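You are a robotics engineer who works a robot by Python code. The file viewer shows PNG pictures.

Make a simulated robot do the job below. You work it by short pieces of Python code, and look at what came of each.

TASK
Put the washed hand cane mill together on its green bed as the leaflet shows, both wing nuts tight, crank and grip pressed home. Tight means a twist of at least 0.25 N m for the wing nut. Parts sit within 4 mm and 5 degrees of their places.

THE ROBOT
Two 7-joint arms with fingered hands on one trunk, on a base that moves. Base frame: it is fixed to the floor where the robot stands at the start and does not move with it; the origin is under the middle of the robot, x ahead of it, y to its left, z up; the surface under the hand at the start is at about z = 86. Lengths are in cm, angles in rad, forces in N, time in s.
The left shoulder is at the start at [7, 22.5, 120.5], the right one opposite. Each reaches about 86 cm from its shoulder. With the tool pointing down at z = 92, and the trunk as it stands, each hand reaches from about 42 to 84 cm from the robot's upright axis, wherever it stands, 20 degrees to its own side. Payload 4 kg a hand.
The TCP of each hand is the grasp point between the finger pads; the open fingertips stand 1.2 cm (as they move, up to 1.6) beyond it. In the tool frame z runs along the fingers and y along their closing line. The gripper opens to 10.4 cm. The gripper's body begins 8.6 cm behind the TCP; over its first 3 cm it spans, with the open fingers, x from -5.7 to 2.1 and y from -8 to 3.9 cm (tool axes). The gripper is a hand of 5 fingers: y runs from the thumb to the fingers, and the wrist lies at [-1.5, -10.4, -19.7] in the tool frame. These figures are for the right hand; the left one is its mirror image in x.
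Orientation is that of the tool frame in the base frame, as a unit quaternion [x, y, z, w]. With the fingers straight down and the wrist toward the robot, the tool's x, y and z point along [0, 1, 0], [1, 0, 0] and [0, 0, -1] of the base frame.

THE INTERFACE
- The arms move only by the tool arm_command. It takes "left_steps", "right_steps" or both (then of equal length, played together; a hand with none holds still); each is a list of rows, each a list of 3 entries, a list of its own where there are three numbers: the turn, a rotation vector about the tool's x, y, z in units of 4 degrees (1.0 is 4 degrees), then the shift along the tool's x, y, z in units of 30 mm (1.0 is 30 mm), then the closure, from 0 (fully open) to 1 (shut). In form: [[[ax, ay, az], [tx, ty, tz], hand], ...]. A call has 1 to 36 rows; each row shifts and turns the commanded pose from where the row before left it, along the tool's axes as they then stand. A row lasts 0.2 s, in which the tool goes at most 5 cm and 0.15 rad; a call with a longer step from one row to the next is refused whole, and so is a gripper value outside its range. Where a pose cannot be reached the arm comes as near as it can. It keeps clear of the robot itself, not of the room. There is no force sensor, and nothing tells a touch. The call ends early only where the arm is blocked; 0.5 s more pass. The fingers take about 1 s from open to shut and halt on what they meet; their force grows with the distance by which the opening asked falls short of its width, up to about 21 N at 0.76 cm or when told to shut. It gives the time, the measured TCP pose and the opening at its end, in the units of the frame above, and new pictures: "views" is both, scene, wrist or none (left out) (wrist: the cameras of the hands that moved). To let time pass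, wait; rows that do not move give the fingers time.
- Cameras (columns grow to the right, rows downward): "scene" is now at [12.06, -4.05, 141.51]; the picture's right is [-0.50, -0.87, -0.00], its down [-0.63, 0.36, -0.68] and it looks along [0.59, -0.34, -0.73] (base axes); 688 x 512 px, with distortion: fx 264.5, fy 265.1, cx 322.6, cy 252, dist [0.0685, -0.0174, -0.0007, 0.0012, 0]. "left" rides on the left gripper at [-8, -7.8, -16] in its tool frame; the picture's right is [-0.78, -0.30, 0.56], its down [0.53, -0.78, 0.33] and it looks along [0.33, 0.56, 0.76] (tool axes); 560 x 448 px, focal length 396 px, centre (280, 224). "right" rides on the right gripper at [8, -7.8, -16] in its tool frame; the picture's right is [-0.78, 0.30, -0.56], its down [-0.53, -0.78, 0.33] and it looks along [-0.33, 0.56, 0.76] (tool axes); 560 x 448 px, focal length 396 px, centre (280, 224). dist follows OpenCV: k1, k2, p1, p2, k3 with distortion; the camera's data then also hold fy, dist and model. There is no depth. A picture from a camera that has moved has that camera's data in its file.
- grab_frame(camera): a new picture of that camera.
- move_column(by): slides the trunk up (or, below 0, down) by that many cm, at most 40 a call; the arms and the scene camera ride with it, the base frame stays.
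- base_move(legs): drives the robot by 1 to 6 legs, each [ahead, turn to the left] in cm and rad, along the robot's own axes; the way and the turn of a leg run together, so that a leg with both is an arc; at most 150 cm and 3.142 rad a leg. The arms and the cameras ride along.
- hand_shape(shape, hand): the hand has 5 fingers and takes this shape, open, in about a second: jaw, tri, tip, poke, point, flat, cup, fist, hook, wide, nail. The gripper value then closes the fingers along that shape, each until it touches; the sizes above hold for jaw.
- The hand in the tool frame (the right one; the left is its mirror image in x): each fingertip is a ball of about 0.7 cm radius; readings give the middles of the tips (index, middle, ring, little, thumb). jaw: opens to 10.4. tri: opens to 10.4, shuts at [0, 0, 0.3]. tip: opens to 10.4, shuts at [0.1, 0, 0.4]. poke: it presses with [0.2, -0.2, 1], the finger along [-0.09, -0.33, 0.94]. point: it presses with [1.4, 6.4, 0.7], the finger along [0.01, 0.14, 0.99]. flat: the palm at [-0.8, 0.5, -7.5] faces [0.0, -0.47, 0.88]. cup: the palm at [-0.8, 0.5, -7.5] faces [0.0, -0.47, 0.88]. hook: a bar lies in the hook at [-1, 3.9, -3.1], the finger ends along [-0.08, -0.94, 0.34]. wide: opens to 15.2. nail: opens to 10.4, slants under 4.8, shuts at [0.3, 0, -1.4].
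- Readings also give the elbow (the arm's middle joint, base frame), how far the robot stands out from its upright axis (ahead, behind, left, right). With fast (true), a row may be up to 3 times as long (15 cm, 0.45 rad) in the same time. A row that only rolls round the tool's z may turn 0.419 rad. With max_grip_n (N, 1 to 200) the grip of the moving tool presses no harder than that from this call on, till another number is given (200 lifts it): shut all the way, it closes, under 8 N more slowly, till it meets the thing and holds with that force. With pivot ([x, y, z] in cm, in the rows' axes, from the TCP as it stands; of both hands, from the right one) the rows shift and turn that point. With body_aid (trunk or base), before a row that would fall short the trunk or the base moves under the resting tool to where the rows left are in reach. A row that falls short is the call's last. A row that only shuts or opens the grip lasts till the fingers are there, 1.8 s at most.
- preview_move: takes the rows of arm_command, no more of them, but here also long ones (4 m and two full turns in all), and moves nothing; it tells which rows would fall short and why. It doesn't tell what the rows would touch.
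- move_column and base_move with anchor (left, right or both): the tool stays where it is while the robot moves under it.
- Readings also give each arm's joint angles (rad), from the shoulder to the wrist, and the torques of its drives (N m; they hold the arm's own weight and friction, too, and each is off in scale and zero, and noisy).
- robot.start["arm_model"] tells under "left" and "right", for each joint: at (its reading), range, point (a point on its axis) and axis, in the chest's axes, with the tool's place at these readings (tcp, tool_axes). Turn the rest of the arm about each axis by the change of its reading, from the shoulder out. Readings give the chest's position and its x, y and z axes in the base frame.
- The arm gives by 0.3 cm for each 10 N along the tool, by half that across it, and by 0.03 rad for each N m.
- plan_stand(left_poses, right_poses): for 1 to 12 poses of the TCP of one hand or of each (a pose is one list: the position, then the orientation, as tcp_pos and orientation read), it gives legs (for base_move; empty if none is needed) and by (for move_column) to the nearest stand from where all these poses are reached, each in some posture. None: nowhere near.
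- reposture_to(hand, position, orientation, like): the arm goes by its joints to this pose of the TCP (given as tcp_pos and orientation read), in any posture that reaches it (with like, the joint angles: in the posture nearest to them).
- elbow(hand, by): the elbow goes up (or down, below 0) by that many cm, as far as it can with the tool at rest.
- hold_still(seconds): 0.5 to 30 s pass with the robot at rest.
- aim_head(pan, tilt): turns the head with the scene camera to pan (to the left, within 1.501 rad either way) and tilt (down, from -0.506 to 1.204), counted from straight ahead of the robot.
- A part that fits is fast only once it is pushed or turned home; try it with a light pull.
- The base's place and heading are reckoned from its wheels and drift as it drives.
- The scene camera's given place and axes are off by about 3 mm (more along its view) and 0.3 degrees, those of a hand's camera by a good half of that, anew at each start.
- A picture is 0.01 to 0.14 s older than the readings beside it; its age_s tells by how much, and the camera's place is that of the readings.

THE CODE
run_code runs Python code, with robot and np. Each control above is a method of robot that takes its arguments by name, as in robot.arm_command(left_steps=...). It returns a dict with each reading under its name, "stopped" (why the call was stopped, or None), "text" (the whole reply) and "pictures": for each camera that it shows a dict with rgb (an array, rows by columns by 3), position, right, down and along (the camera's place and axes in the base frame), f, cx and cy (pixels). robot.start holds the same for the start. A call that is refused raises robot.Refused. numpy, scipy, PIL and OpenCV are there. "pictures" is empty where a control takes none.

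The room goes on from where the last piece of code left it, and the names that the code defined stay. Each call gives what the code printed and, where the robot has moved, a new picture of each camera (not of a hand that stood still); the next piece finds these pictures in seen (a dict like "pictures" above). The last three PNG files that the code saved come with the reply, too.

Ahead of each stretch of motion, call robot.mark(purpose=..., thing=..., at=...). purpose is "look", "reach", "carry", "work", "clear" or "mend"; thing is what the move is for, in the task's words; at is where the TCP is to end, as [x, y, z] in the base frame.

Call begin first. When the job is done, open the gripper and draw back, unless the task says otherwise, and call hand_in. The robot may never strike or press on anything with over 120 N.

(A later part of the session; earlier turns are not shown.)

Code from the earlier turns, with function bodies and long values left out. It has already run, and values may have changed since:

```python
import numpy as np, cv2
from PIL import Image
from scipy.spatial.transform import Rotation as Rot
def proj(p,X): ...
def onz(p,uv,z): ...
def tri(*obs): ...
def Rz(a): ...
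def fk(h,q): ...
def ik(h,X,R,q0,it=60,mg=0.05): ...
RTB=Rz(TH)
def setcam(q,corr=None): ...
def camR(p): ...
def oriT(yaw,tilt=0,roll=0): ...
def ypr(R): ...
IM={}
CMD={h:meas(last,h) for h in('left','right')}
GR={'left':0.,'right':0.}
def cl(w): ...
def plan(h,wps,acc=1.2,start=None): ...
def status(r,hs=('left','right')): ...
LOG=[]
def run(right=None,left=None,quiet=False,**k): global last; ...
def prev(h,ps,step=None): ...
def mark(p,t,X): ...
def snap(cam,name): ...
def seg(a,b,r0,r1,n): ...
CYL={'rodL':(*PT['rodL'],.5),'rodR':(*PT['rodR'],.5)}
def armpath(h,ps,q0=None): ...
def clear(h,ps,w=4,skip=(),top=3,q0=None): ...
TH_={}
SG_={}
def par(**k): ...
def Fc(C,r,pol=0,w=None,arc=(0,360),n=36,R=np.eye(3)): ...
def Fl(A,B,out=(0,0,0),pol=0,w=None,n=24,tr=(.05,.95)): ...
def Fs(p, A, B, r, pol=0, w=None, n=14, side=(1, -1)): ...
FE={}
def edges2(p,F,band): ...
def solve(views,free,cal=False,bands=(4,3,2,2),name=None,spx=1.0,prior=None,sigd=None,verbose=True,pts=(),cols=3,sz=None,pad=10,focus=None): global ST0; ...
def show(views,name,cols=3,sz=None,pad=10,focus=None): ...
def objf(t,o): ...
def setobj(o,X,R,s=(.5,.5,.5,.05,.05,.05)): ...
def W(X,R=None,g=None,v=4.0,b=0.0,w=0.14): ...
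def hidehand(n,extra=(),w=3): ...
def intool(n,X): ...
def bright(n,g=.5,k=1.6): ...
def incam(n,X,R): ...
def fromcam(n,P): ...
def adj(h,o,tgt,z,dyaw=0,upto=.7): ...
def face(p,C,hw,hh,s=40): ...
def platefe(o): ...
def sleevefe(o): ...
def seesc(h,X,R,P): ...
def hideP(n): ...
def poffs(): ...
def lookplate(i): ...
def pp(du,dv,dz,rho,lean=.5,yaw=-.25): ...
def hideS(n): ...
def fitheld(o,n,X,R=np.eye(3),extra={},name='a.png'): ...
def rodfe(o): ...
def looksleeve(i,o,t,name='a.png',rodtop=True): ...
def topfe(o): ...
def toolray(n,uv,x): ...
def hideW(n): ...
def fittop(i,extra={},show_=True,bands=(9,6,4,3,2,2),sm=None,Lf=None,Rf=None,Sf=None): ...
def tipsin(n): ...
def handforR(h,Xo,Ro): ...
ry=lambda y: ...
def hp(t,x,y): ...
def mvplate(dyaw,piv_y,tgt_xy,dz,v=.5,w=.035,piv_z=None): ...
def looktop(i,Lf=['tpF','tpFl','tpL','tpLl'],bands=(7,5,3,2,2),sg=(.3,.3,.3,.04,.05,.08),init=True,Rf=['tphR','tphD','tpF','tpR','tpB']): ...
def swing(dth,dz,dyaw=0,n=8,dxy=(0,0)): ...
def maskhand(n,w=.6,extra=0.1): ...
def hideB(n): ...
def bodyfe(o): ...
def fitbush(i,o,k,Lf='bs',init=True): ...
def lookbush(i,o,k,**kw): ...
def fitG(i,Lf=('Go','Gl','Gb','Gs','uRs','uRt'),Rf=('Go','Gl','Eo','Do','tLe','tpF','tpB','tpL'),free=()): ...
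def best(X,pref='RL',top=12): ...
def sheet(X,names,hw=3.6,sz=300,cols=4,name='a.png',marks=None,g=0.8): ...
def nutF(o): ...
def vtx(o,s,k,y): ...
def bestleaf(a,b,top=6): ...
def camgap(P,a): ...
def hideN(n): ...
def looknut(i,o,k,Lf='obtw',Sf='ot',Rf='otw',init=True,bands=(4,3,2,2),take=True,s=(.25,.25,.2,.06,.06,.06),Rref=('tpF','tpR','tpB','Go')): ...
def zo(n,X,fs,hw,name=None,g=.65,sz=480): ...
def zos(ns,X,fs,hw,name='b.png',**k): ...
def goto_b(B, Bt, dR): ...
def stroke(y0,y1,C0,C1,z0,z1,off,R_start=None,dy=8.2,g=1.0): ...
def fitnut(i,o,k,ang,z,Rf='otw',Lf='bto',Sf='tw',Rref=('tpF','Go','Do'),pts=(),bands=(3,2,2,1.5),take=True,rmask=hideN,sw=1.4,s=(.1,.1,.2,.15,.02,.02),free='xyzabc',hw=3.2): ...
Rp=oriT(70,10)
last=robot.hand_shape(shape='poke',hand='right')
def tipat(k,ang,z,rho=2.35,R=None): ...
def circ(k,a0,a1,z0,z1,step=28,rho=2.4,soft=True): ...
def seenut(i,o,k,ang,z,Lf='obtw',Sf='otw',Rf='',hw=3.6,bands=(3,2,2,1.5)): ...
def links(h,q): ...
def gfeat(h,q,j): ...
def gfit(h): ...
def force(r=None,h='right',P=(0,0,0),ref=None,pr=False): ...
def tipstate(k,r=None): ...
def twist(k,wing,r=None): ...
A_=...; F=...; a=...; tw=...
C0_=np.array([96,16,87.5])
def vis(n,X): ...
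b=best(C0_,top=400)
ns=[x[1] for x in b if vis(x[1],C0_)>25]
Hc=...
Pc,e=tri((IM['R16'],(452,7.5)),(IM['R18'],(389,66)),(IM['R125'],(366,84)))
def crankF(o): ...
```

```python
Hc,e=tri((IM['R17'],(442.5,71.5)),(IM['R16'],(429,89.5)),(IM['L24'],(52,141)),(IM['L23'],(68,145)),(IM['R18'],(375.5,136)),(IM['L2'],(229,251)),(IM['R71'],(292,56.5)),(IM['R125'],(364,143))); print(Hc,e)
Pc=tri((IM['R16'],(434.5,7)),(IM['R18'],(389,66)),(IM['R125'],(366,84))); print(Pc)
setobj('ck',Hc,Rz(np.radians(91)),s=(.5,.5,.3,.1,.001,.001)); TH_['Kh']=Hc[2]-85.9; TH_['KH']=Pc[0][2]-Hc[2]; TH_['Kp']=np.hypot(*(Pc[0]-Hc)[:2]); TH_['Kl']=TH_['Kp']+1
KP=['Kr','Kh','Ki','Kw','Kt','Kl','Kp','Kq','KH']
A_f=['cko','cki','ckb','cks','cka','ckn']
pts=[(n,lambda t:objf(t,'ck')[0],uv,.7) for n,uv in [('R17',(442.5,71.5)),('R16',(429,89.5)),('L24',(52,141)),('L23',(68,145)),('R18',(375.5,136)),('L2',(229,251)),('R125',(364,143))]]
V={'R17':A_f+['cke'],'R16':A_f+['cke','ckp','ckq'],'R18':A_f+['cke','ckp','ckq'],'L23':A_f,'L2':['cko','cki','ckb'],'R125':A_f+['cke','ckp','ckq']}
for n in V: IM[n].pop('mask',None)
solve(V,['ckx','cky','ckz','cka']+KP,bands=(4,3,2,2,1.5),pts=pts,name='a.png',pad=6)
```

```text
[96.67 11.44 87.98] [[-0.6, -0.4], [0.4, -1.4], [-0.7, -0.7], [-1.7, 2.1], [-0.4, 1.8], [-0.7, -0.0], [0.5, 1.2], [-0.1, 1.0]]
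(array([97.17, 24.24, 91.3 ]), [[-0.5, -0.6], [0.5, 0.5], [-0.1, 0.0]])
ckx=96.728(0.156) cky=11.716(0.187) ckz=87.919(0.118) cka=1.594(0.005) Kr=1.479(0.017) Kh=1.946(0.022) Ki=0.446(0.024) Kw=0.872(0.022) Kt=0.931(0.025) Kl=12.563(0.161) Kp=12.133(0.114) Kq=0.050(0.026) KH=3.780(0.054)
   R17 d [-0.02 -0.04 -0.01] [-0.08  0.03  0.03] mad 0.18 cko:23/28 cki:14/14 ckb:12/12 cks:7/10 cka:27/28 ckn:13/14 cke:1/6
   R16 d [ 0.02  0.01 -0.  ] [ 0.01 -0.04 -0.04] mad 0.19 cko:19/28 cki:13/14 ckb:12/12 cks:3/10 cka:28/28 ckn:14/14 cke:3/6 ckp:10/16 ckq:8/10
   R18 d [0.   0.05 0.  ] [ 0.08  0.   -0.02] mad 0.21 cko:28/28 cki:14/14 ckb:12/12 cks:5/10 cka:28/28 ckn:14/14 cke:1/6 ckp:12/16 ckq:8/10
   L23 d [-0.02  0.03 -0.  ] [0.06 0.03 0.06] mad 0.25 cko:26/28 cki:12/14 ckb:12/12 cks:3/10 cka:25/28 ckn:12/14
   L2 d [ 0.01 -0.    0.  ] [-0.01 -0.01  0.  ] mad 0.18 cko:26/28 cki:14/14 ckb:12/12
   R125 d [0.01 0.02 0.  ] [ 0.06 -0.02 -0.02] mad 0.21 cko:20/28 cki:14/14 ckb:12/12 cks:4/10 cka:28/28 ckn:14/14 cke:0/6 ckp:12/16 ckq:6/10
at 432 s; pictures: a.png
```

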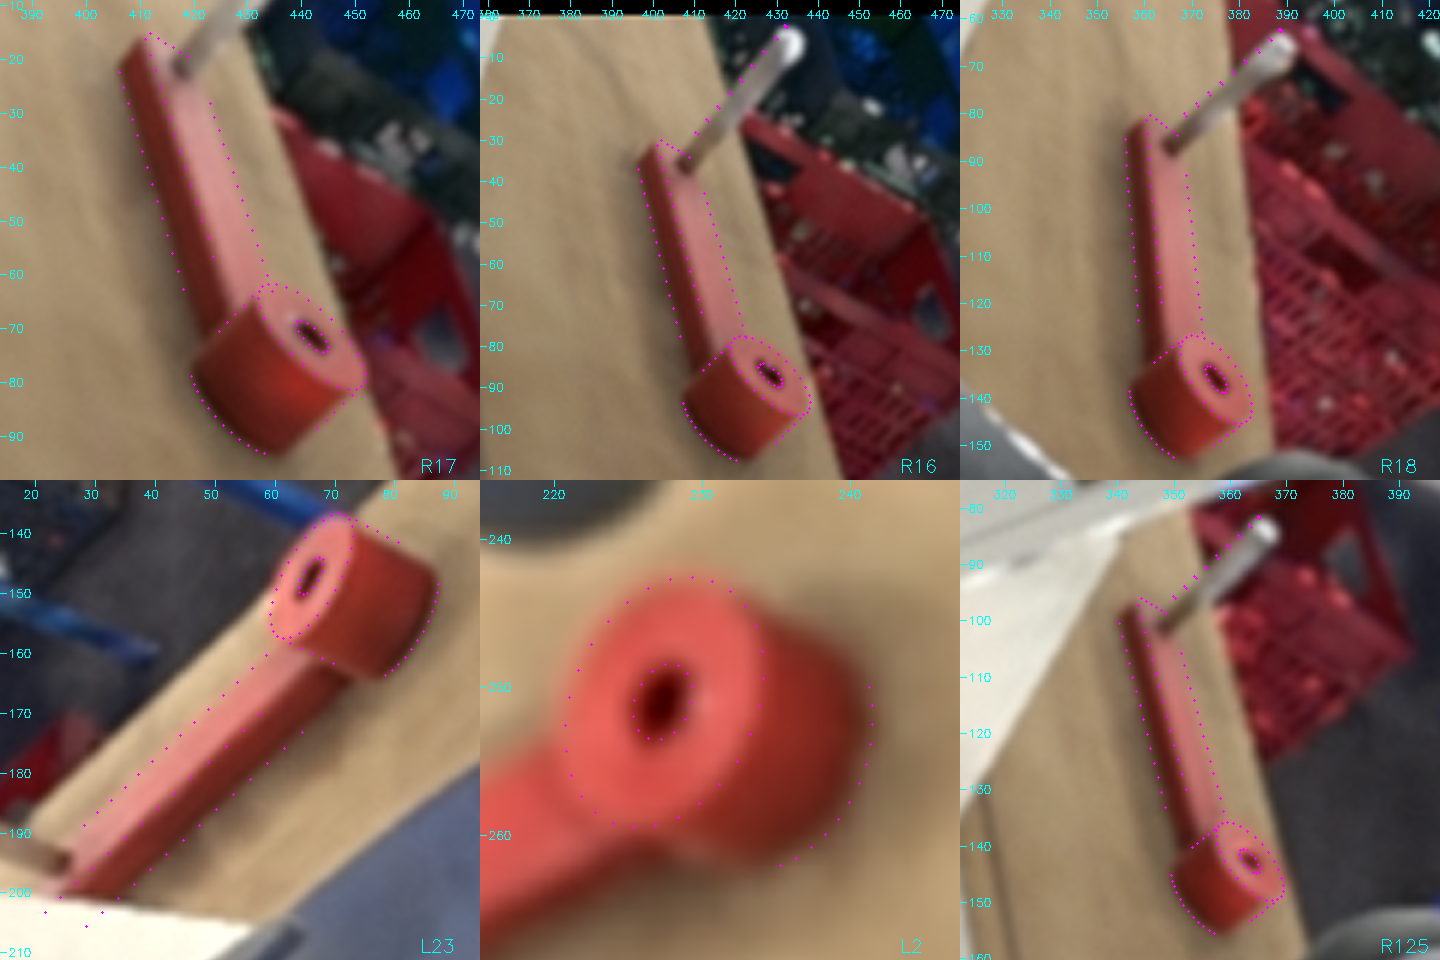

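```python
TH_.update(Kq=.38,Kp=11.7,KH=3.55,Kh=2.0,Kr=1.5,Ki=.48); 
solve({n:['ckp','ckq','cko','cka'] for n in ['R16','R18','R125']},['Kp','KH'],bands=(2,2,1.5),name='a.png',pad=6)
print(robot.start['arm_model']['right']['range'])
def ikat(h,st,X,R,seeds):
    pc=np.array(st[:2]+(st[3],)); Rc=Rz(np.radians(st[2])); best=None
    lo,hi=np.array(robot.start['arm_model'][h]['range']).T[:, -7:]
    for q0 in seeds:
        q,ok=ik(h,Rc.T@(X-pc),Rc.T@R,np.array(q0,float),150,mg=0.15)
        if ok:
            pts=fk(h,q)[2]@Rc.T+pc; m=np.minimum(q-lo,hi-q).min()
            if best is None or m>best[0]: best=(round(m,2),q.round(2),pts[3].round(0),pts[5].round(0))
    return best
HK=objf(TH_,'ck')[0]
for st in [(20,-20,50,115),(22,-19,45,115),(22,-18,55,115),(20,-19,65,112),(24,-17,40,115),(17,-21,75,110),(14.5,-21.7,80,108),(26,-15,35,115)]:
    print(st,ikat('right',st,HK+[0,0,.1],oriT(91,8),[[1.5,.5,-1.9,.6,2,-.7,-.5],[1.5,.9,-1.9,1.2,2.3,-.9,-1.2]]))
XS=np.array([59.45,-20.62,107.2])
for st in [(14.5,-21.7,10,120),(14.5,-21.7,-10,120),(14.5,-21.7,-30,120),(14.5,-21.7,10,132),(14.5,-21.7,-10,132),(20,-20,-20,125),(20,-20,-40,125),(10,-20,20,120),(12,-24,50,120)]:
    print(st,ikat('right',st,XS,oriT(-90,8),[[2.1,.4,-2,2.1,1.63,-1.75,2.68],[2.4,0,-2.3,1.8,2.2,-1.4,2.6]]),'|',ikat('right',st,XS,oriT(-90,8),[[1.8,.3,-1.7,1.5,2.3,-1.8,-2.4],[1.8,-.2,-1.7,1.5,1.3,-1.8,-2.8]]))
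```

```text
Kp=11.443(0.074) KH=3.766(0.056)
   R16 d [ 0.01  0.01 -0.  ] [ 0.02 -0.01 -0.01] mad 0.19 ckp:13/16 ckq:2/10 cko:18/28 cka:28/28
   R18 d [-0.    0.03  0.01] [0.08 0.04 0.01] mad 0.28 ckp:13/16 ckq:5/10 cko:24/28 cka:28/28
   R125 d [0.   0.02 0.  ] [ 0.05 -0.   -0.01] mad 0.22 ckp:11/16 ckq:5/10 cko:19/28 cka:28/28
[[-1.15192, 2.96706], [-0.40143, 2.56563], [-2.56563, 2.56563], [0.03491, 2.51327], [-2.86234, 2.86234], [-2.00713, 2.00713], [-3.00197, 3.00197]]
(20, -20, 50, 115) (np.float64(0.3), array([ 1.41,  0.57, -1.55,  0.33,  2.33, -1.04, -1.22]), array([ 72., -18., 111.]), array([ 98.,  -1., 106.]))
(22, -19, 45, 115) (np.float64(0.43), array([ 1.42,  0.53, -1.58,  0.47,  2.29, -0.98, -1.14]), array([ 74., -20., 111.]), array([ 98.,  -1., 106.]))
(22, -18, 55, 115) (np.float64(0.57), array([ 1.43,  0.96, -1.64,  0.87,  2.3 , -0.85, -1.03]), array([ 77., -23., 112.]), array([ 98.,  -1., 106.]))
(20, -19, 65, 112) (np.float64(0.52), array([ 1.51,  1.21, -1.71,  0.91,  2.34, -0.9 , -1.05]), array([ 76., -23., 111.]), array([ 98.,  -1., 106.]))
(24, -17, 40, 115) (np.float64(0.58), array([ 1.43,  0.51, -1.61,  0.61,  2.27, -0.92, -1.07]), array([ 76., -22., 111.]), array([ 98.,  -1., 106.]))
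(17, -21, 75, 110) (np.float64(0.44), array([ 1.59,  1.35, -1.78,  0.75,  2.42, -1.01, -1.14]), array([ 74., -20., 110.]), array([ 98.,  -1., 106.]))
(14.5, -21.7, 80, 108) (np.float64(0.37), array([ 1.65,  1.35, -1.85,  0.49,  2.5 , -1.16, -1.25]), array([ 71., -15., 108.]), array([ 98.,  -1., 106.]))
(26, -15, 35, 115) (np.float64(0.61), array([ 1.45,  0.47, -1.63,  0.71,  2.25, -0.89, -1.02]), array([ 77., -23., 111.]), array([ 98.,  -1., 106.]))
(14.5, -21.7, 10, 120) (np.float64(0.17), array([ 2.38, -0.2 , -2.39,  1.56,  2.38, -1.67,  2.81]), array([ 47., -31., 142.]), array([ 58.,  -8., 125.])) | None
(14.5, -21.7, -10, 120) None | None
(14.5, -21.7, -30, 120) None | None
(14.5, -21.7, 10, 132) None | None
(14.5, -21.7, -10, 132) None | None
(20, -20, -20, 125) None | None
(20, -20, -40, 125) None | None
(10, -20, 20, 120) None | None
(12, -24, 50, 120) None | None
at 432 s; pictures: a.png
```

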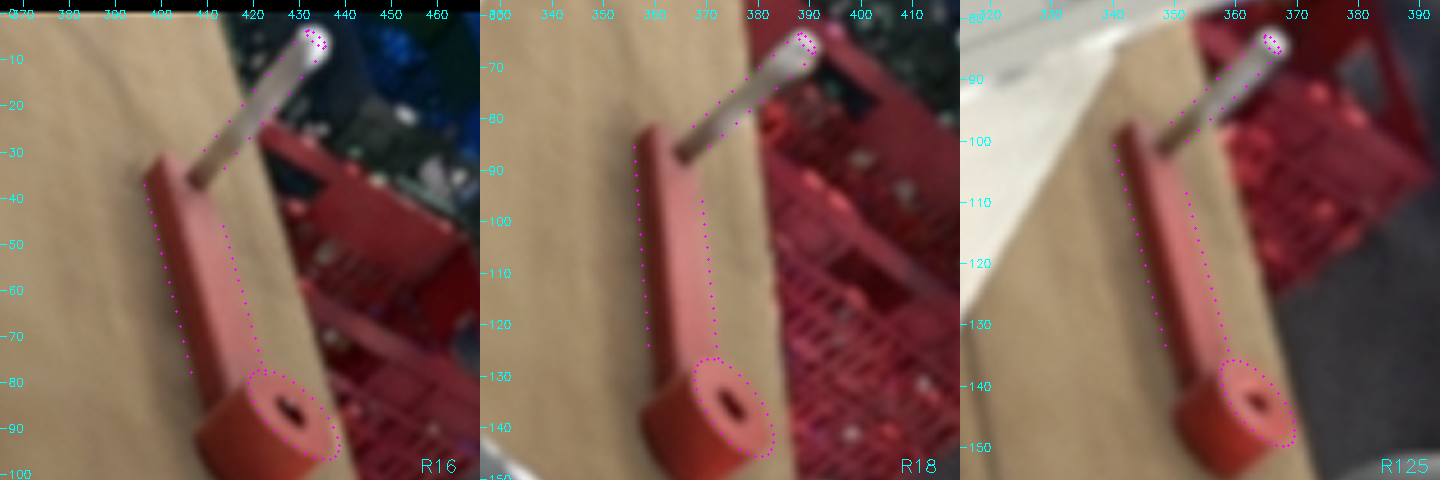

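```python
p=IM['S125']; print([onz(p,uv,0).round(0) for uv in [(190,415),(437,405)]], [onz(p,uv,80).round(0) for uv in [(60,381),(548,365)]])
X,R=CMD['right']
for tl in (3,8):
    ps=plan('right',[W(X+[0,0,9],v=4),W([72,-25,114],oriT(0,tl),v=4),W([62,-21,112],oriT(-70,tl),v=4),W([59.45,-20.62,107.2],oriT(-90,tl),v=4)]); prev('right',ps); print(armpath('right',ps)[-1])
```

```text
[array([43., 38.,  0.]), array([ 44., -74.,   0.])] [array([41., 32., 80.]), array([ 41., -69.,  80.])]
right 33 rows: ['every row is in reach']
(array([ 2.19,  0.02, -2.12,  1.6 ,  2.14, -1.82,  2.99]), True, array([ 51.82, -37.12, 138.43]), array([ 57.94,  -9.16, 126.35]))
right 33 rows: ['every row is in reach']
(array([ 2.16, -0.03, -2.12,  1.55,  2.14, -1.9 ,  2.99]), True, array([ 51.89, -35.36, 137.69]), array([ 57.94,  -7.53, 125.28]))
at 432 s; pictures: scene
```

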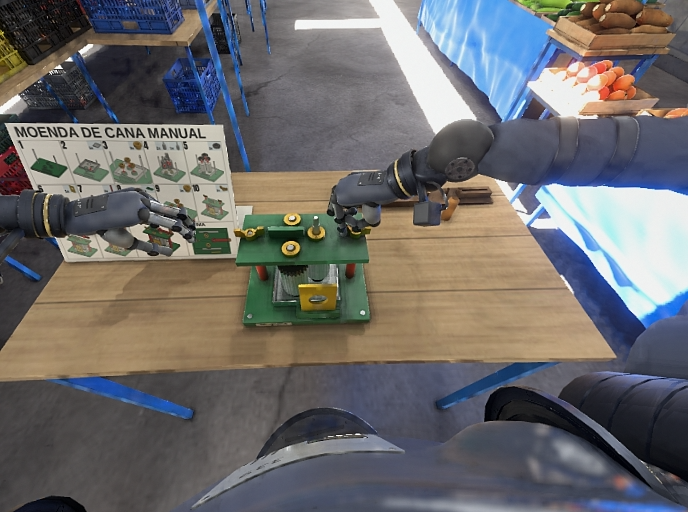

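```python
from scipy.optimize import minimize
lo_,hi_=np.array(robot.start['arm_model']['right']['range']).T
def bestq(st,X,R,q0,h='right'):
    pc=np.array(st[:2]+(st[3],)); Rc=Rz(np.radians(st[2])); Xc,Rr=Rc.T@(X-pc),Rc.T@R
    def f(q):
        x,r,_,_=fk(h,q); return np.r_[(Xc-x),20*cv2.Rodrigues(Rr@r.T)[0].ravel(),.3*np.exp(-(q-lo_)*3),.3*np.exp(-(hi_-q)*3)]
    from scipy.optimize import least_squares
    o=least_squares(f,q0,bounds=(lo_,hi_)); q=o.x
    return round(float(np.linalg.norm(o.fun[:6])),2),round(float(np.minimum(q-lo_,hi_-q).min()),2),q.round(2),(fk(h,q)[2]@Rc.T+pc)[3].round(0)
for st in [(14.5,-21.7,10,120),(18,-19.5,22,120),(13,-14,-10,120),(13,-16,0,120),(10,-16,0,120),(14,-18,10,120),(8,-19,10,120),(14,-18,10,112),(12,-20.5,20,120)]:
    print(st,bestq(st,XS,oriT(-90,4),[2.3,-.1,-2.3,1.6,2.2,-1.7,2.8]),bestq(st,np.array([79.4,-57,92]),oriT(0,0),[1.6,.6,-2,1.2,1.5,-.7,.8])[:2])
```

```text
(14.5, -21.7, 10, 120) (0.01, 0.14, array([ 2.36, -0.11, -2.33,  1.6 ,  2.33, -1.66,  2.86]), array([ 48., -33., 142.])) (0.0, 0.9)
(18, -19.5, 22, 120) (0.01, 0.04, array([ 2.56,  0.06, -2.5 ,  1.97,  2.44, -1.49,  2.96]), array([ 51., -31., 147.])) (0.0, 0.69)
(13, -14, -10, 120) (0.01, 0.18, array([ 2.23, -0.22, -2.13,  1.42,  2.08, -1.75,  2.69]), array([ 43., -33., 139.])) (0.0, 1.0)
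(13, -16, 0, 120) (0.01, 0.23, array([ 2.29, -0.11, -2.24,  1.55,  2.18, -1.7 ,  2.77]), array([ 45., -33., 141.])) (0.0, 1.03)
(10, -16, 0, 120) (0.0, 0.26, array([ 2.22, -0.11, -2.24,  1.43,  2.11, -1.75,  2.71]), array([ 44., -33., 139.])) (0.0, 1.09)
(14, -18, 10, 120) (0.01, 0.15, array([ 2.38, -0.02, -2.35,  1.7 ,  2.28, -1.63,  2.86]), array([ 48., -33., 143.])) (0.0, 0.98)
(8, -19, 10, 120) (0.0, 0.24, array([ 2.23,  0.01, -2.31,  1.46,  2.14, -1.76,  2.76]), array([ 45., -34., 139.])) (0.0, 1.01)
(14, -18, 10, 112) (0.0, 0.22, array([ 2.51,  0.02, -2.31,  1.62,  2.34, -1.78,  2.74]), array([ 45., -34., 138.])) (0.0, 0.62)
(12, -20.5, 20, 120) (0.01, 0.09, array([ 2.38,  0.12, -2.43,  1.74,  2.27, -1.65,  2.92]), array([ 50., -34., 143.])) (0.0, 0.92)
at 432 s; pictures: none, as the robot has not moved
```

```python
OFF=np.zeros(3)
def toT(p,cam):
    q=dict(p); q['cam']=cam; q['pos0']=RTB.T@np.array(p['position'],float)+OFF; q['R0']=camR(p)@RTB; return setcam(q)
def meas(r,h): return RTB.T@np.array(r[h+'_tcp_pos'])+OFF, RTB.T@Rot.from_quat(r[h+'_orientation']).as_matrix()
def B2T(X): return RTB.T@np.asarray(X,float)+OFF
def chest(r=None):
    r=r or last; return B2T(r['chest position']), RTB.T@np.array(r['chest axes']).T
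def mark(p,t,X): robot.mark(purpose=p,thing=t,at=np.round(RTB@(np.array(X,float)-OFF),1).tolist())
X,R=CMD['right']; d=np.array([np.cos(np.radians(-5)),np.sin(np.radians(-5)),0]); Xw=np.array([81,-24,110.])
mark('clear','wing nut (right rod)',X-d*1.5+[0,0,4])
run(right=plan('right',[W(X-d*1.4+[0,-.3,0],v=1.0,b=.4),W(X-d*1.5+[0,-.5,3.6],v=2)]),quiet=True)
mark('reach','crank',Xw)
ps=plan('right',[W([62,-27,110],v=3.5,b=3),W(Xw,oriT(88,6),v=4.5)]); print(clear('right',ps,1,skip=['nutR','rodR'],top=2)); run(right=ps)
last=robot.hand_shape(shape='tri',hand='right'); GR['right']=0; print(last['right_fingertips'])
seenut(127,'n1','R',80,103.58); Image.fromarray(IM['R127']['rgb']).save('c.png')
```

```text
([('shaftR', (2.8, 0, [1, 2, 0])), ('top1_0', (4.5, 0, [0, -1, 0]))], 'IK ok', [1.74, 0.56, -1.65, 1.03, 2.3, -1.2, -0.99], 'elbow', [56.0, -53.0, 126.0])
right X [ 80.73 -23.82 109.82] ypr [88.37  6.32  0.15] err [-0.27  0.18 -0.18] [0.32 0.14 0.39] w 0.01 q [ 1.73  0.56 -1.63  1.03  2.29 -1.21 -0.98]
t 435.8 chest [ 14.59 -21.72 120.67] stopped None
[[0.82, 5.08, 0.43], [-0.95, 5.16, 0.39], [-2.49, -0.63, -5.5], [-3.8, -0.8, -6.12], [0.01, -5.64, 0.26]]
n1x=59.460(0.022) n1y=-28.097(0.025) n1z=103.575(0.029) n1a=1.452(0.011)
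   L127 d [-0.05  0.02  0.04] [-0.03  0.09 -0.08] mad 0.30 n1o:10/24 n1b:12/12 n1t:10/26 n1w:28/36 Eo:40/40 tpF:30/30 tpFl:26/30 tpL:14/20 sFL:10/20 sBL:20/20
   S127 d [-0.    0.03  0.  ] [ 0.02  0.01 -0.01] mad 0.14 n1o:24/24 n1t:26/26 n1w:32/36 Eo:40/40 Go:35/40 tpF:30/30 tpL:18/20 sFL:20/20 sFR:20/20
top z 103.575 wing 83.2
at 439 s; pictures: scene, right, left, b.png, c.png
```

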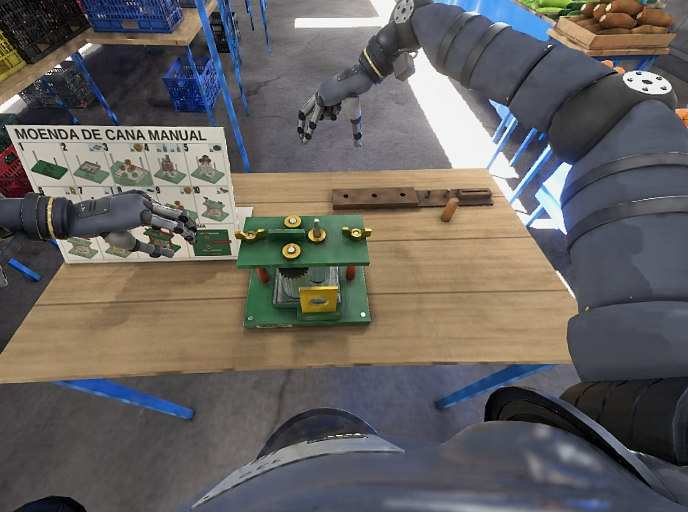

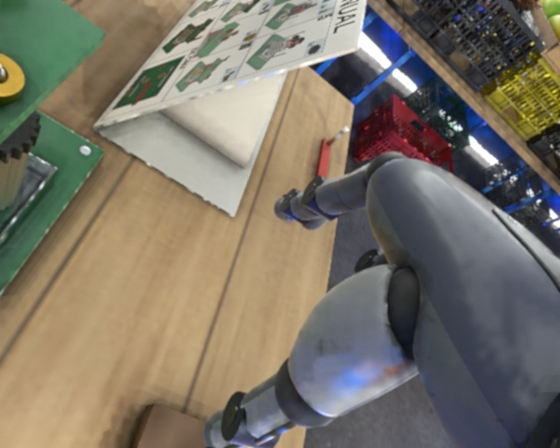

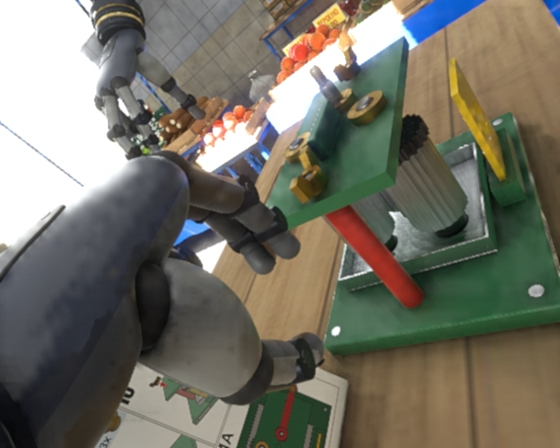

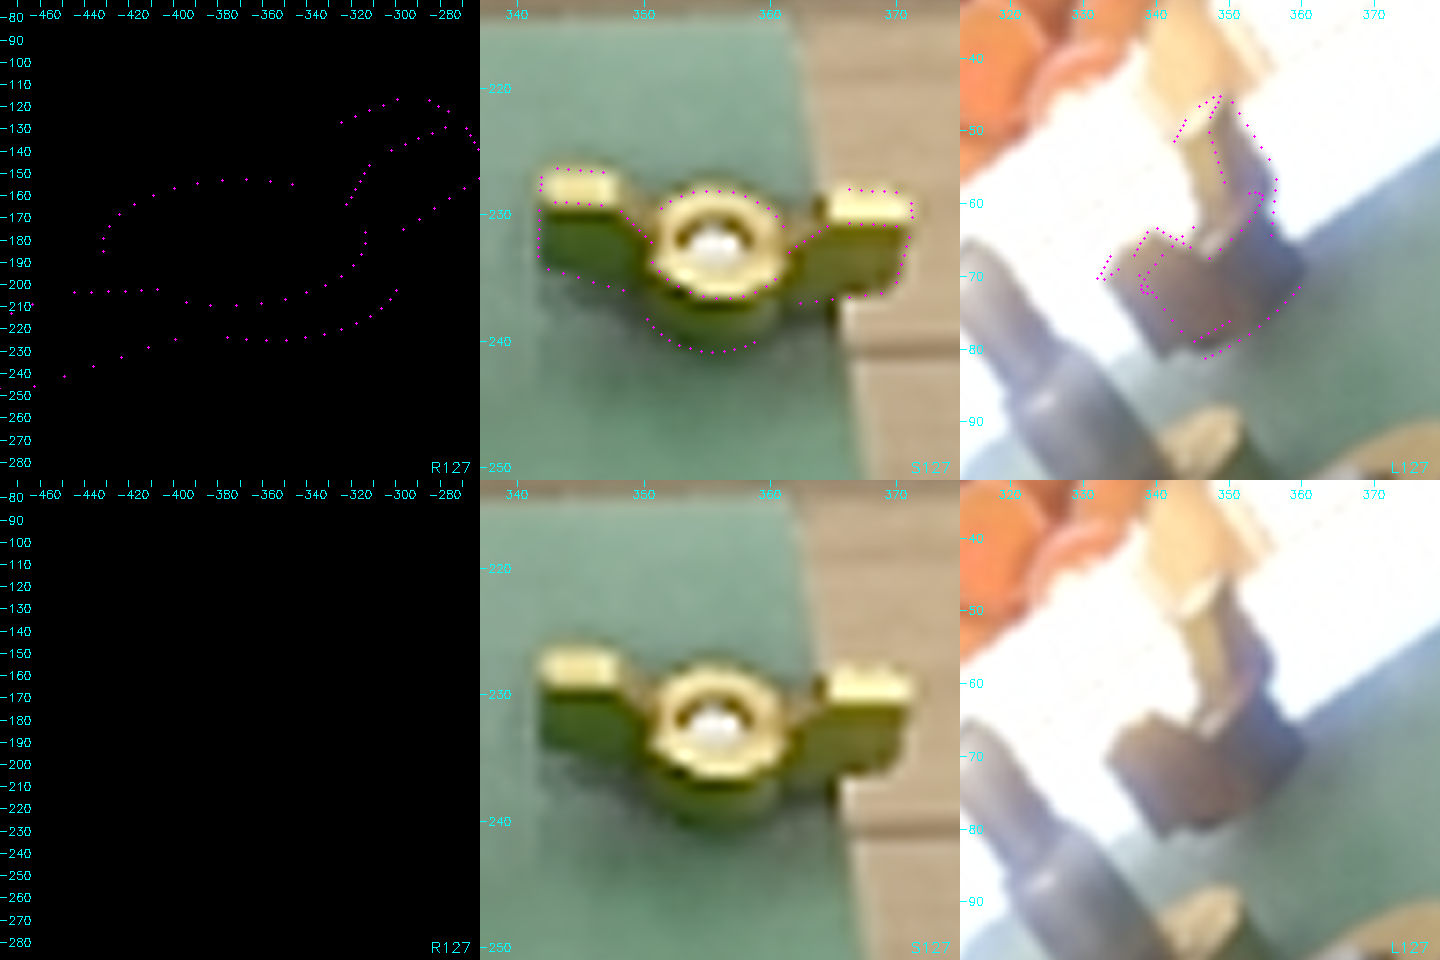

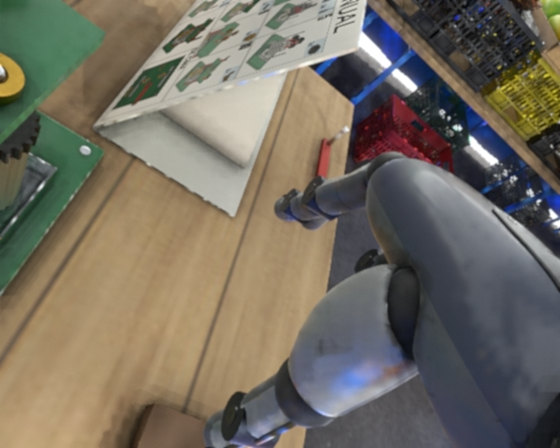

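```python
mark('reach','crank',CMD['right'][0])
last=robot.base_move(legs=[[11.5,0.70]],anchor='both'); LOG.append({a:b for a,b in last.items() if a!='pictures'}); print(last['text']); status(last)
snap('scene','S128'); snap('right','R128'); snap('left','L128'); hidehand('L128')
Image.fromarray(IM['R128']['rgb']).save('b.png'); Image.fromarray(IM['L128']['rgb']).save('c.png')
```

```text
clock: 446.9
left_tcp_pos: [53.48, -18.93, 104.16]
left_orientation: [0.97, -0.027, -0.008, 0.243]
left_grip_width: 3.55
left_shape: tri
left_fingertips: [[-0.87, 2.69, 0.37], [0.79, 2.71, 0.4], [2.42, -0.72, -5.65], [3.59, -0.71, -6.24], [-0.05, -2.68, 0.31]]
left_joint angles: [1.19, 0.34, -1.227, 1.731, 2.101, -1.045, -0.942]
left_joint torques: [10.8, -0.64, 9.79, 3.55, 0.59, 0.84, 0.05]
left_elbow: [33.81, 20.36, 109.28]
right_tcp_pos: [64.67, -53.94, 109.83]
right_orientation: [0.214, 0.976, 0.05, 0.007]
right_grip_width: 9.69
right_shape: tri
right_fingertips: [[0.76, 5.5, 0.43], [-0.92, 5.91, 0.4], [-2.49, -0.63, -5.5], [-3.52, -0.77, -6.14], [0.01, -5.9, 0.1]]
right_joint angles: [1.993, 2.07, -1.538, 1.979, 2.042, -1.452, -0.679]
right_joint torques: [-0.35, -5.89, 7.07, -0.06, 0.59, 0.58, 0.03]
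right_elbow: [33.8, -74.1, 115.29]
trunk travel left (down, up): [-70.2, 23.8]
robot x, y, heading: [15.74, -24.63, 0.467]
stands out: [53.4, 27.0, 38.5, 62.7]
chest position: [15.64, -24.74, 120.62]
chest axes: [[0.8916, 0.4529, -0.0004], [-0.4529, 0.8916, 0.0004], [0.0005, -0.0002, 1.0]]
head pan, tilt: [-0.192, 0.918]
left X [ 56.54   4.66 104.16] ypr [-68.95  28.13  -0.16] err [-0.46  0.66  0.16] [-0.17  0.08  0.98] w 3.55 q [ 1.19  0.34 -1.23  1.73  2.1  -1.04 -0.94]
right X [ 81.1  -22.69 109.83] ypr [89.44  5.77  0.45] err [ 0.1   1.31 -0.17] [-0.22  0.45  1.49] w 9.69 q [ 1.99  2.07 -1.54  1.98  2.04 -1.45 -0.68]
t 446.9 chest [ 24.41 -16.15 120.62] stopped None
at 450 s; pictures: scene, right, left, b.png, c.png
```

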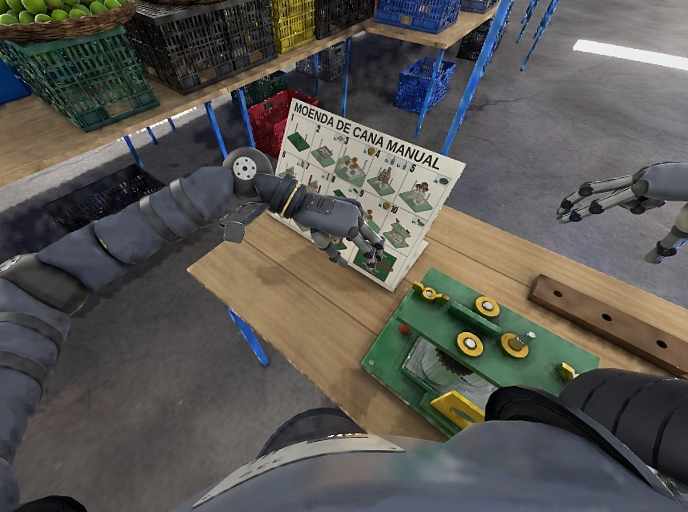

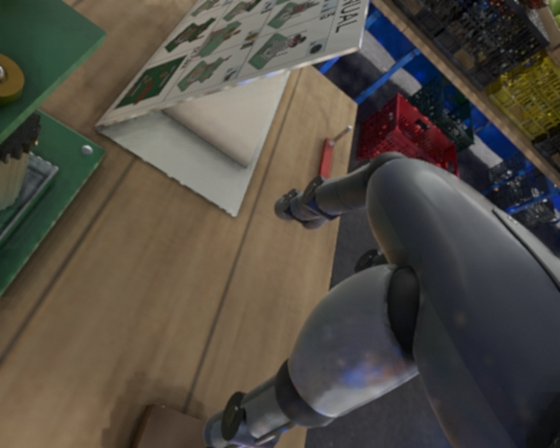

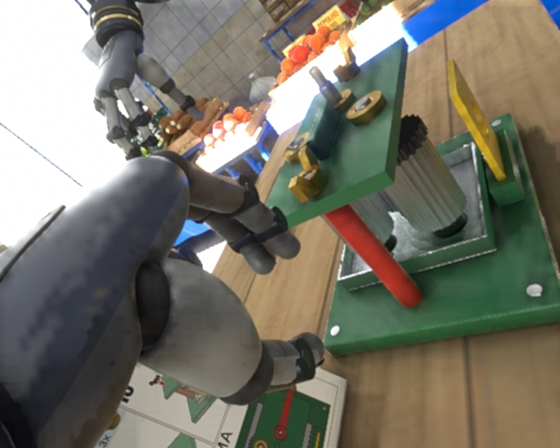

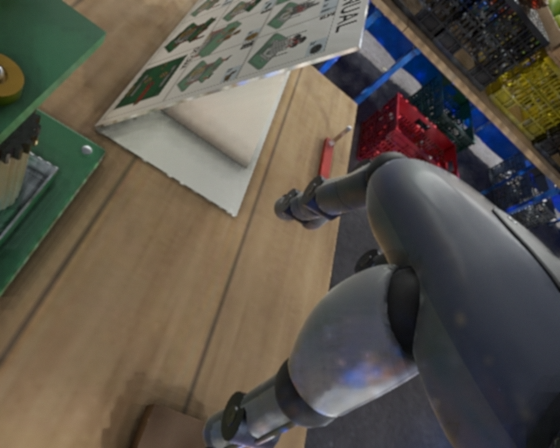

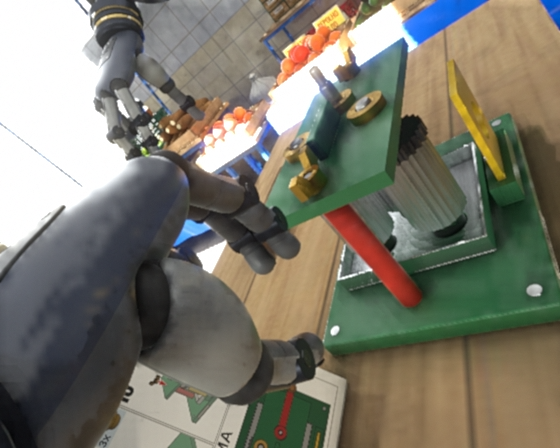

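```python
def register(V,x0,bands=(8,6,4,3,2,2),apply=True):
    global RTB,OFF
    c=np.array([59.5,-18,0.]); x=np.array(x0,float)
    def cam(n,x):
        q=dict(IM[n]); IM[n].setdefault('_f',q['rgb'].astype(np.float32)); q['_f']=IM[n]['_f']; Rd=Rz(x[2]); q['pos0']=Rd@(q['pos0']-c)+c+[x[0],x[1],0]; q['R0']=q['R0']@Rd.T; return setcam(q)
    for b in bands:
        D={n:[(f,*edges2(cam(n,x),FE[f](TH_,cam(n,x)),b*(.6 if n[0]=='S' and b>2 else 1))) for f in fs] for n,fs in V.items()}
        def res(x):
            o=[]
            for n in V:
                q=cam(n,x); o+=[((proj(q,FE[f](TH_,q)[0])-E)*N).sum(1)[ok] for f,E,N,ok in D[n]]
            return np.concatenate(o)
        from scipy.optimize import least_squares
        x=least_squares(res,x,loss='cauchy',f_scale=max(b/3,.7),x_scale=[1,1,.02]).x
    r=res(x); print('drift',x[:2],np.degrees(x[2]),'mad',np.median(np.abs(r)))
    if apply:
        Rd=Rz(x[2]); RTB=RTB@Rd.T; OFF=Rd@(OFF-c)+c+[x[0],x[1],0]
        for n in V:
            q=cam(n,x); IM[n].update({k:q[k] for k in ['pos0','R0','position','right','down','along']})
            if n[0]!='S': IM[n]['tool']=meas(last,IM[n]['cam'])
        for h in CMD: CMD[h]=meas(last,h)
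    return x
# first guess: both hands did not really move
A=np.array([[56.54,4.66],[81.1,-22.69]]); Bq=np.array([meas(LOG[-2],'left')[0][:2],meas(LOG[-2],'right')[0][:2]]); ps_=np.radians(-1.1); c=np.array([59.5,-18]); t0=(Bq-((A-c)@Rz(ps_)[:2,:2].T+c)).mean(0); print(t0)
OLD=(RTB.copy(),OFF.copy())
V={'S128':['Eo','Do','Go','n2o','n2t','tpL','tpF','tpB','sFL'],'L128':['Eo','n2t','tpF','tpFl','tpL','sFL','sBL'],'R128':['sBL','tpB','tpL','cka','ckp']}
x=register(V,[*t0,ps_]); show(V,'a.png'); print(CMD['left'][0],CMD['right'][0],ypr(CMD['right'][1]),chest()[0],np.degrees(np.arctan2(chest()[1][1,0],chest()[1][0,0])))
```

```text
[-0.1  -0.73]
drift [-0.24 -0.61] -1.0859274065619915 mad 0.3919207640192893
[ 56.73   4.1  104.16] [ 80.77 -23.7  109.83] [88.36  5.77  0.45] [ 24.21 -16.1  120.62] 50.04296668125752
at 450 s; pictures: a.png
```

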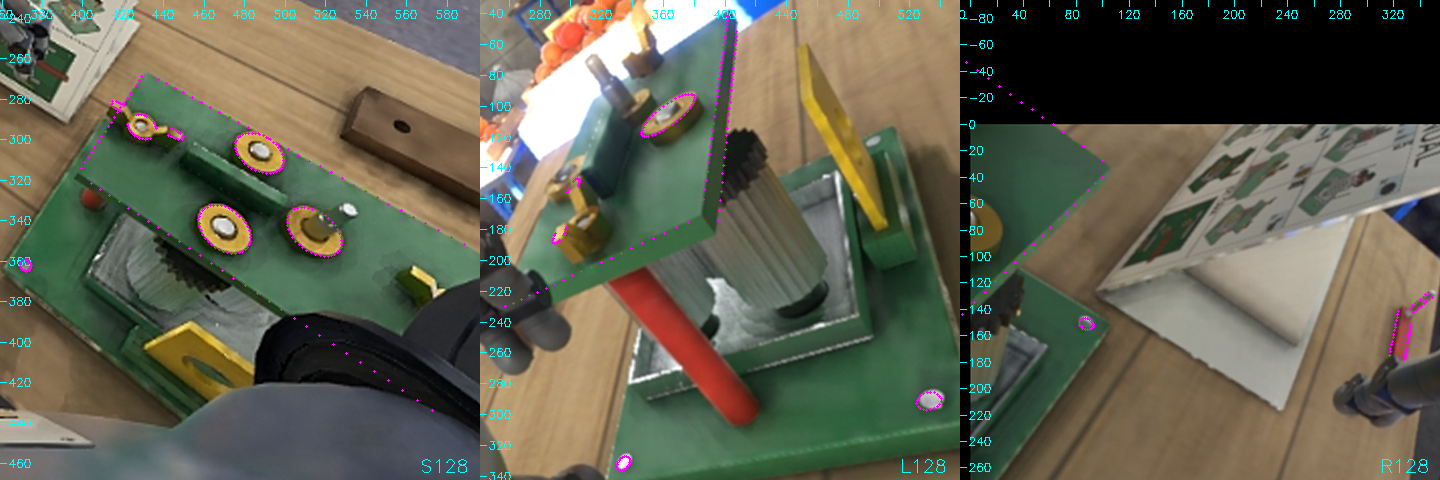

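```python
def upperarm(h,ps,q0=None):
    A=armpath(h,ps,q0); pc,Rc=chest(); o=[]
    for a in A:
        sh=(fk(h,a[0])[2]@Rc.T+pc)[1]; S=np.array(seg(sh,a[2],6.5,6,12)); best_=99
        for k,(u,v,z,r) in CYL.items():
            aa=np.hypot(S[:,0]-u,S[:,1]-v)-r; b=S[:,2]-z; best_=min(best_,(np.hypot(np.maximum(aa,0),np.maximum(b,0))-S[:,3]).min())
        o.append(round(float(best_),1))
    return o
CYL['nutR']=(59.46,-28.1,104.65,2.75); CYL['nutL']=(59.3,-8.17,104.65,2.75)
for k,(u,z) in enumerate([(82,108),(83,102),(84,96),(85,90)]):
    for v in (0,4,8,12): CYL['strut%d_%d'%(k,v)]=(u-1,v,z,1.5)
Rk=oriT(np.degrees(TH_['cka']),4); Xk=np.r_[HK[:2],87.88]+Rk@[0,.1,0]*[1,1,0]
ps=plan('right',[W([94,-9,102],Rk,cl(6),v=4.5,b=6),W(Xk+[0,-2,6],Rk,cl(4.8),v=4,b=3),W(Xk+[0,0,2.3],v=2.5)])
print(clear('right',ps,4.8,top=4)); print(upperarm('right',ps)); prev('right',ps+[(Xk,Rk,cl(4.8))])
```

```text
([('strut0_0', (3.5, 12, [8, -8, -17])), ('strut0_4', (3.6, 13, [8, -8, -17])), ('strut1_0', (4.3, 13, [8, -8, -17])), ('strut1_4', (4.3, 13, [8, -8, -17]))], 'IK ok', [1.5, 0.84, -1.88, 0.9, 2.4, -0.77, -1.04], 'elbow', [79.0, -22.0, 118.0])
[9.9, 9.8, 9.8, 9.8, 9.8, 10.0, 10.1, 10.2, 9.6, 8.9, 8.2, 7.5, 6.9, 6.5]
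right 15 rows: ['every row is in reach']
at 452 s; pictures: scene
```

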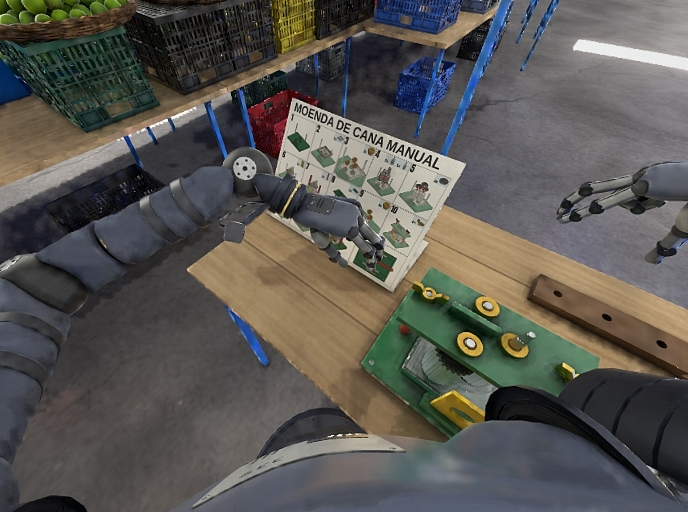

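```python
mark('reach','crank',Xk)
run(right=ps); print(B2T(last['right_elbow']))
snap('right','R129'); hideB('R129'); SG_.update(ckx=.5,cky=.5,ckz=.03,cka=.05)
solve({'R129':['cko','cki','ckb','cka','ckn','ckp']},['ckx','cky','ckz','cka'],bands=(10,8,6,4,3,2),name='a.png',pad=15)
print(intool('R129',objf(TH_,'ck')[0]),np.degrees(TH_['cka']))
```

```text
right X [96.88 11.86 90.29] ypr [91.07  4.05  0.2 ] err [0.15 0.04 0.11] [ 0.04  0.2  -0.23] w 4.77 q [ 1.44  0.84 -1.77  0.88  2.32 -0.79 -1.02]
t 456.6 chest [ 24.18 -16.04 121.29] stopped None
[ 79.02 -22.11 117.91]
ckx=96.954(0.083) cky=11.863(0.085) ckz=87.913(0.029) cka=1.591(0.003)
   R129 d [ 0.02 -0.01 -0.03] [-0.01 -0.02  0.  ] mad 0.30 cko:19/28 cki:4/14 ckb:12/12 cka:10/28 ckn:13/14 ckp:16/16
[-0.08 -0.17  2.41] 91.15194000679053
at 457 s; pictures: scene, right, a.png
```

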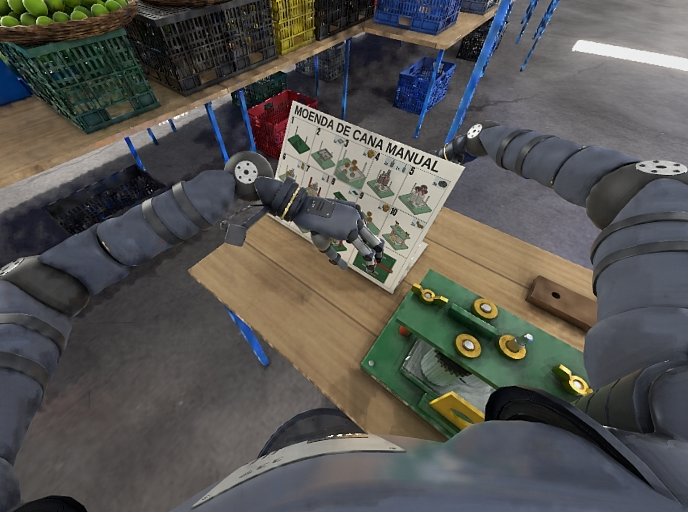

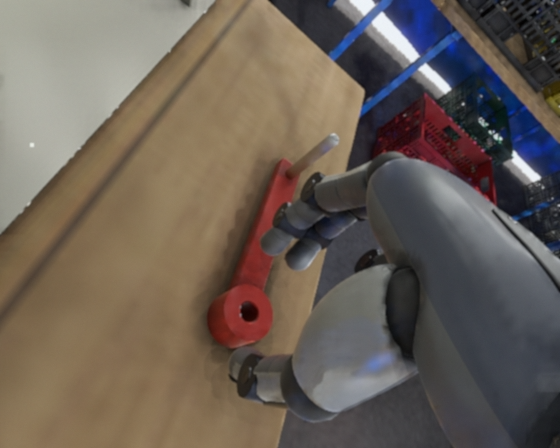

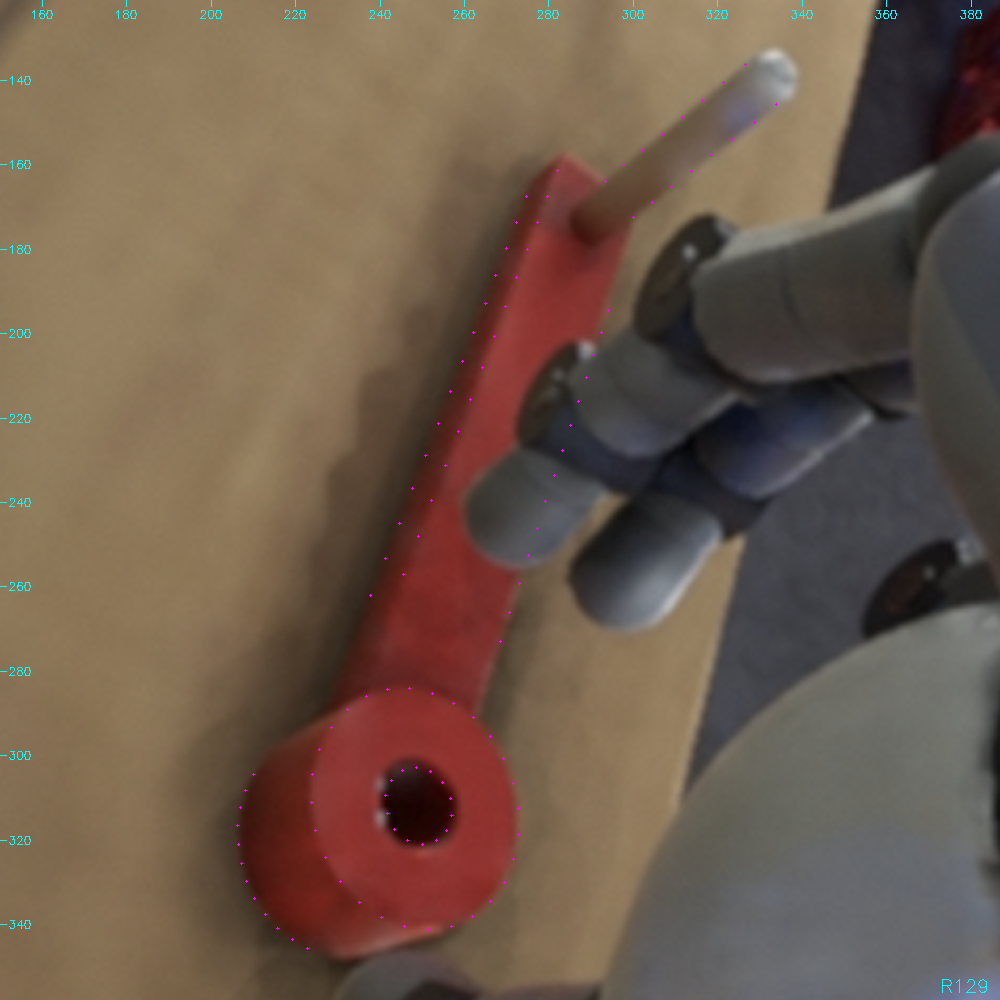

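```python
TH_['Ki']=.54
X,R=CMD['right']; Xn=X+R@np.array([-.08,-.09,2.43])
run(right=plan('right',[W(Xn,v=1.0)])); print(force().round(1))
snap('right','R130'); hideB('R130'); SG_.update(ckx=.2,cky=.2,ckz=.03,cka=.02)
solve({'R130':['cko','cki','ckb','cka','ckn','ckp']},['ckx','cky','ckz','cka'],bands=(6,4,3,2),name='a.png',pad=15)
print(intool('R130',objf(TH_,'ck')[0]),np.degrees(TH_['cka']))
```

```text
right X [97.01 11.79 87.99] ypr [91.07  4.18  0.11] err [ 0.2  -0.11  0.24] [ 0.18  0.12 -0.24] w 4.77 q [ 1.4   0.82 -1.74  0.85  2.33 -0.79 -1.05]
t 457.4 chest [ 24.18 -16.03 120.45] stopped None
[-0.5  0.   1.5]
ckx=96.918(0.076) cky=11.858(0.078) ckz=87.901(0.029) cka=1.592(0.003)
   R130 d [ 0.04 -0.02 -0.04] [-0.02 -0.05  0.01] mad 0.31 cko:19/28 cki:10/14 ckb:10/12 cka:10/28 ckn:9/14 ckp:16/16
[0.1  0.05 0.17] 91.209758687618
at 457 s; pictures: scene, right, a.png
```

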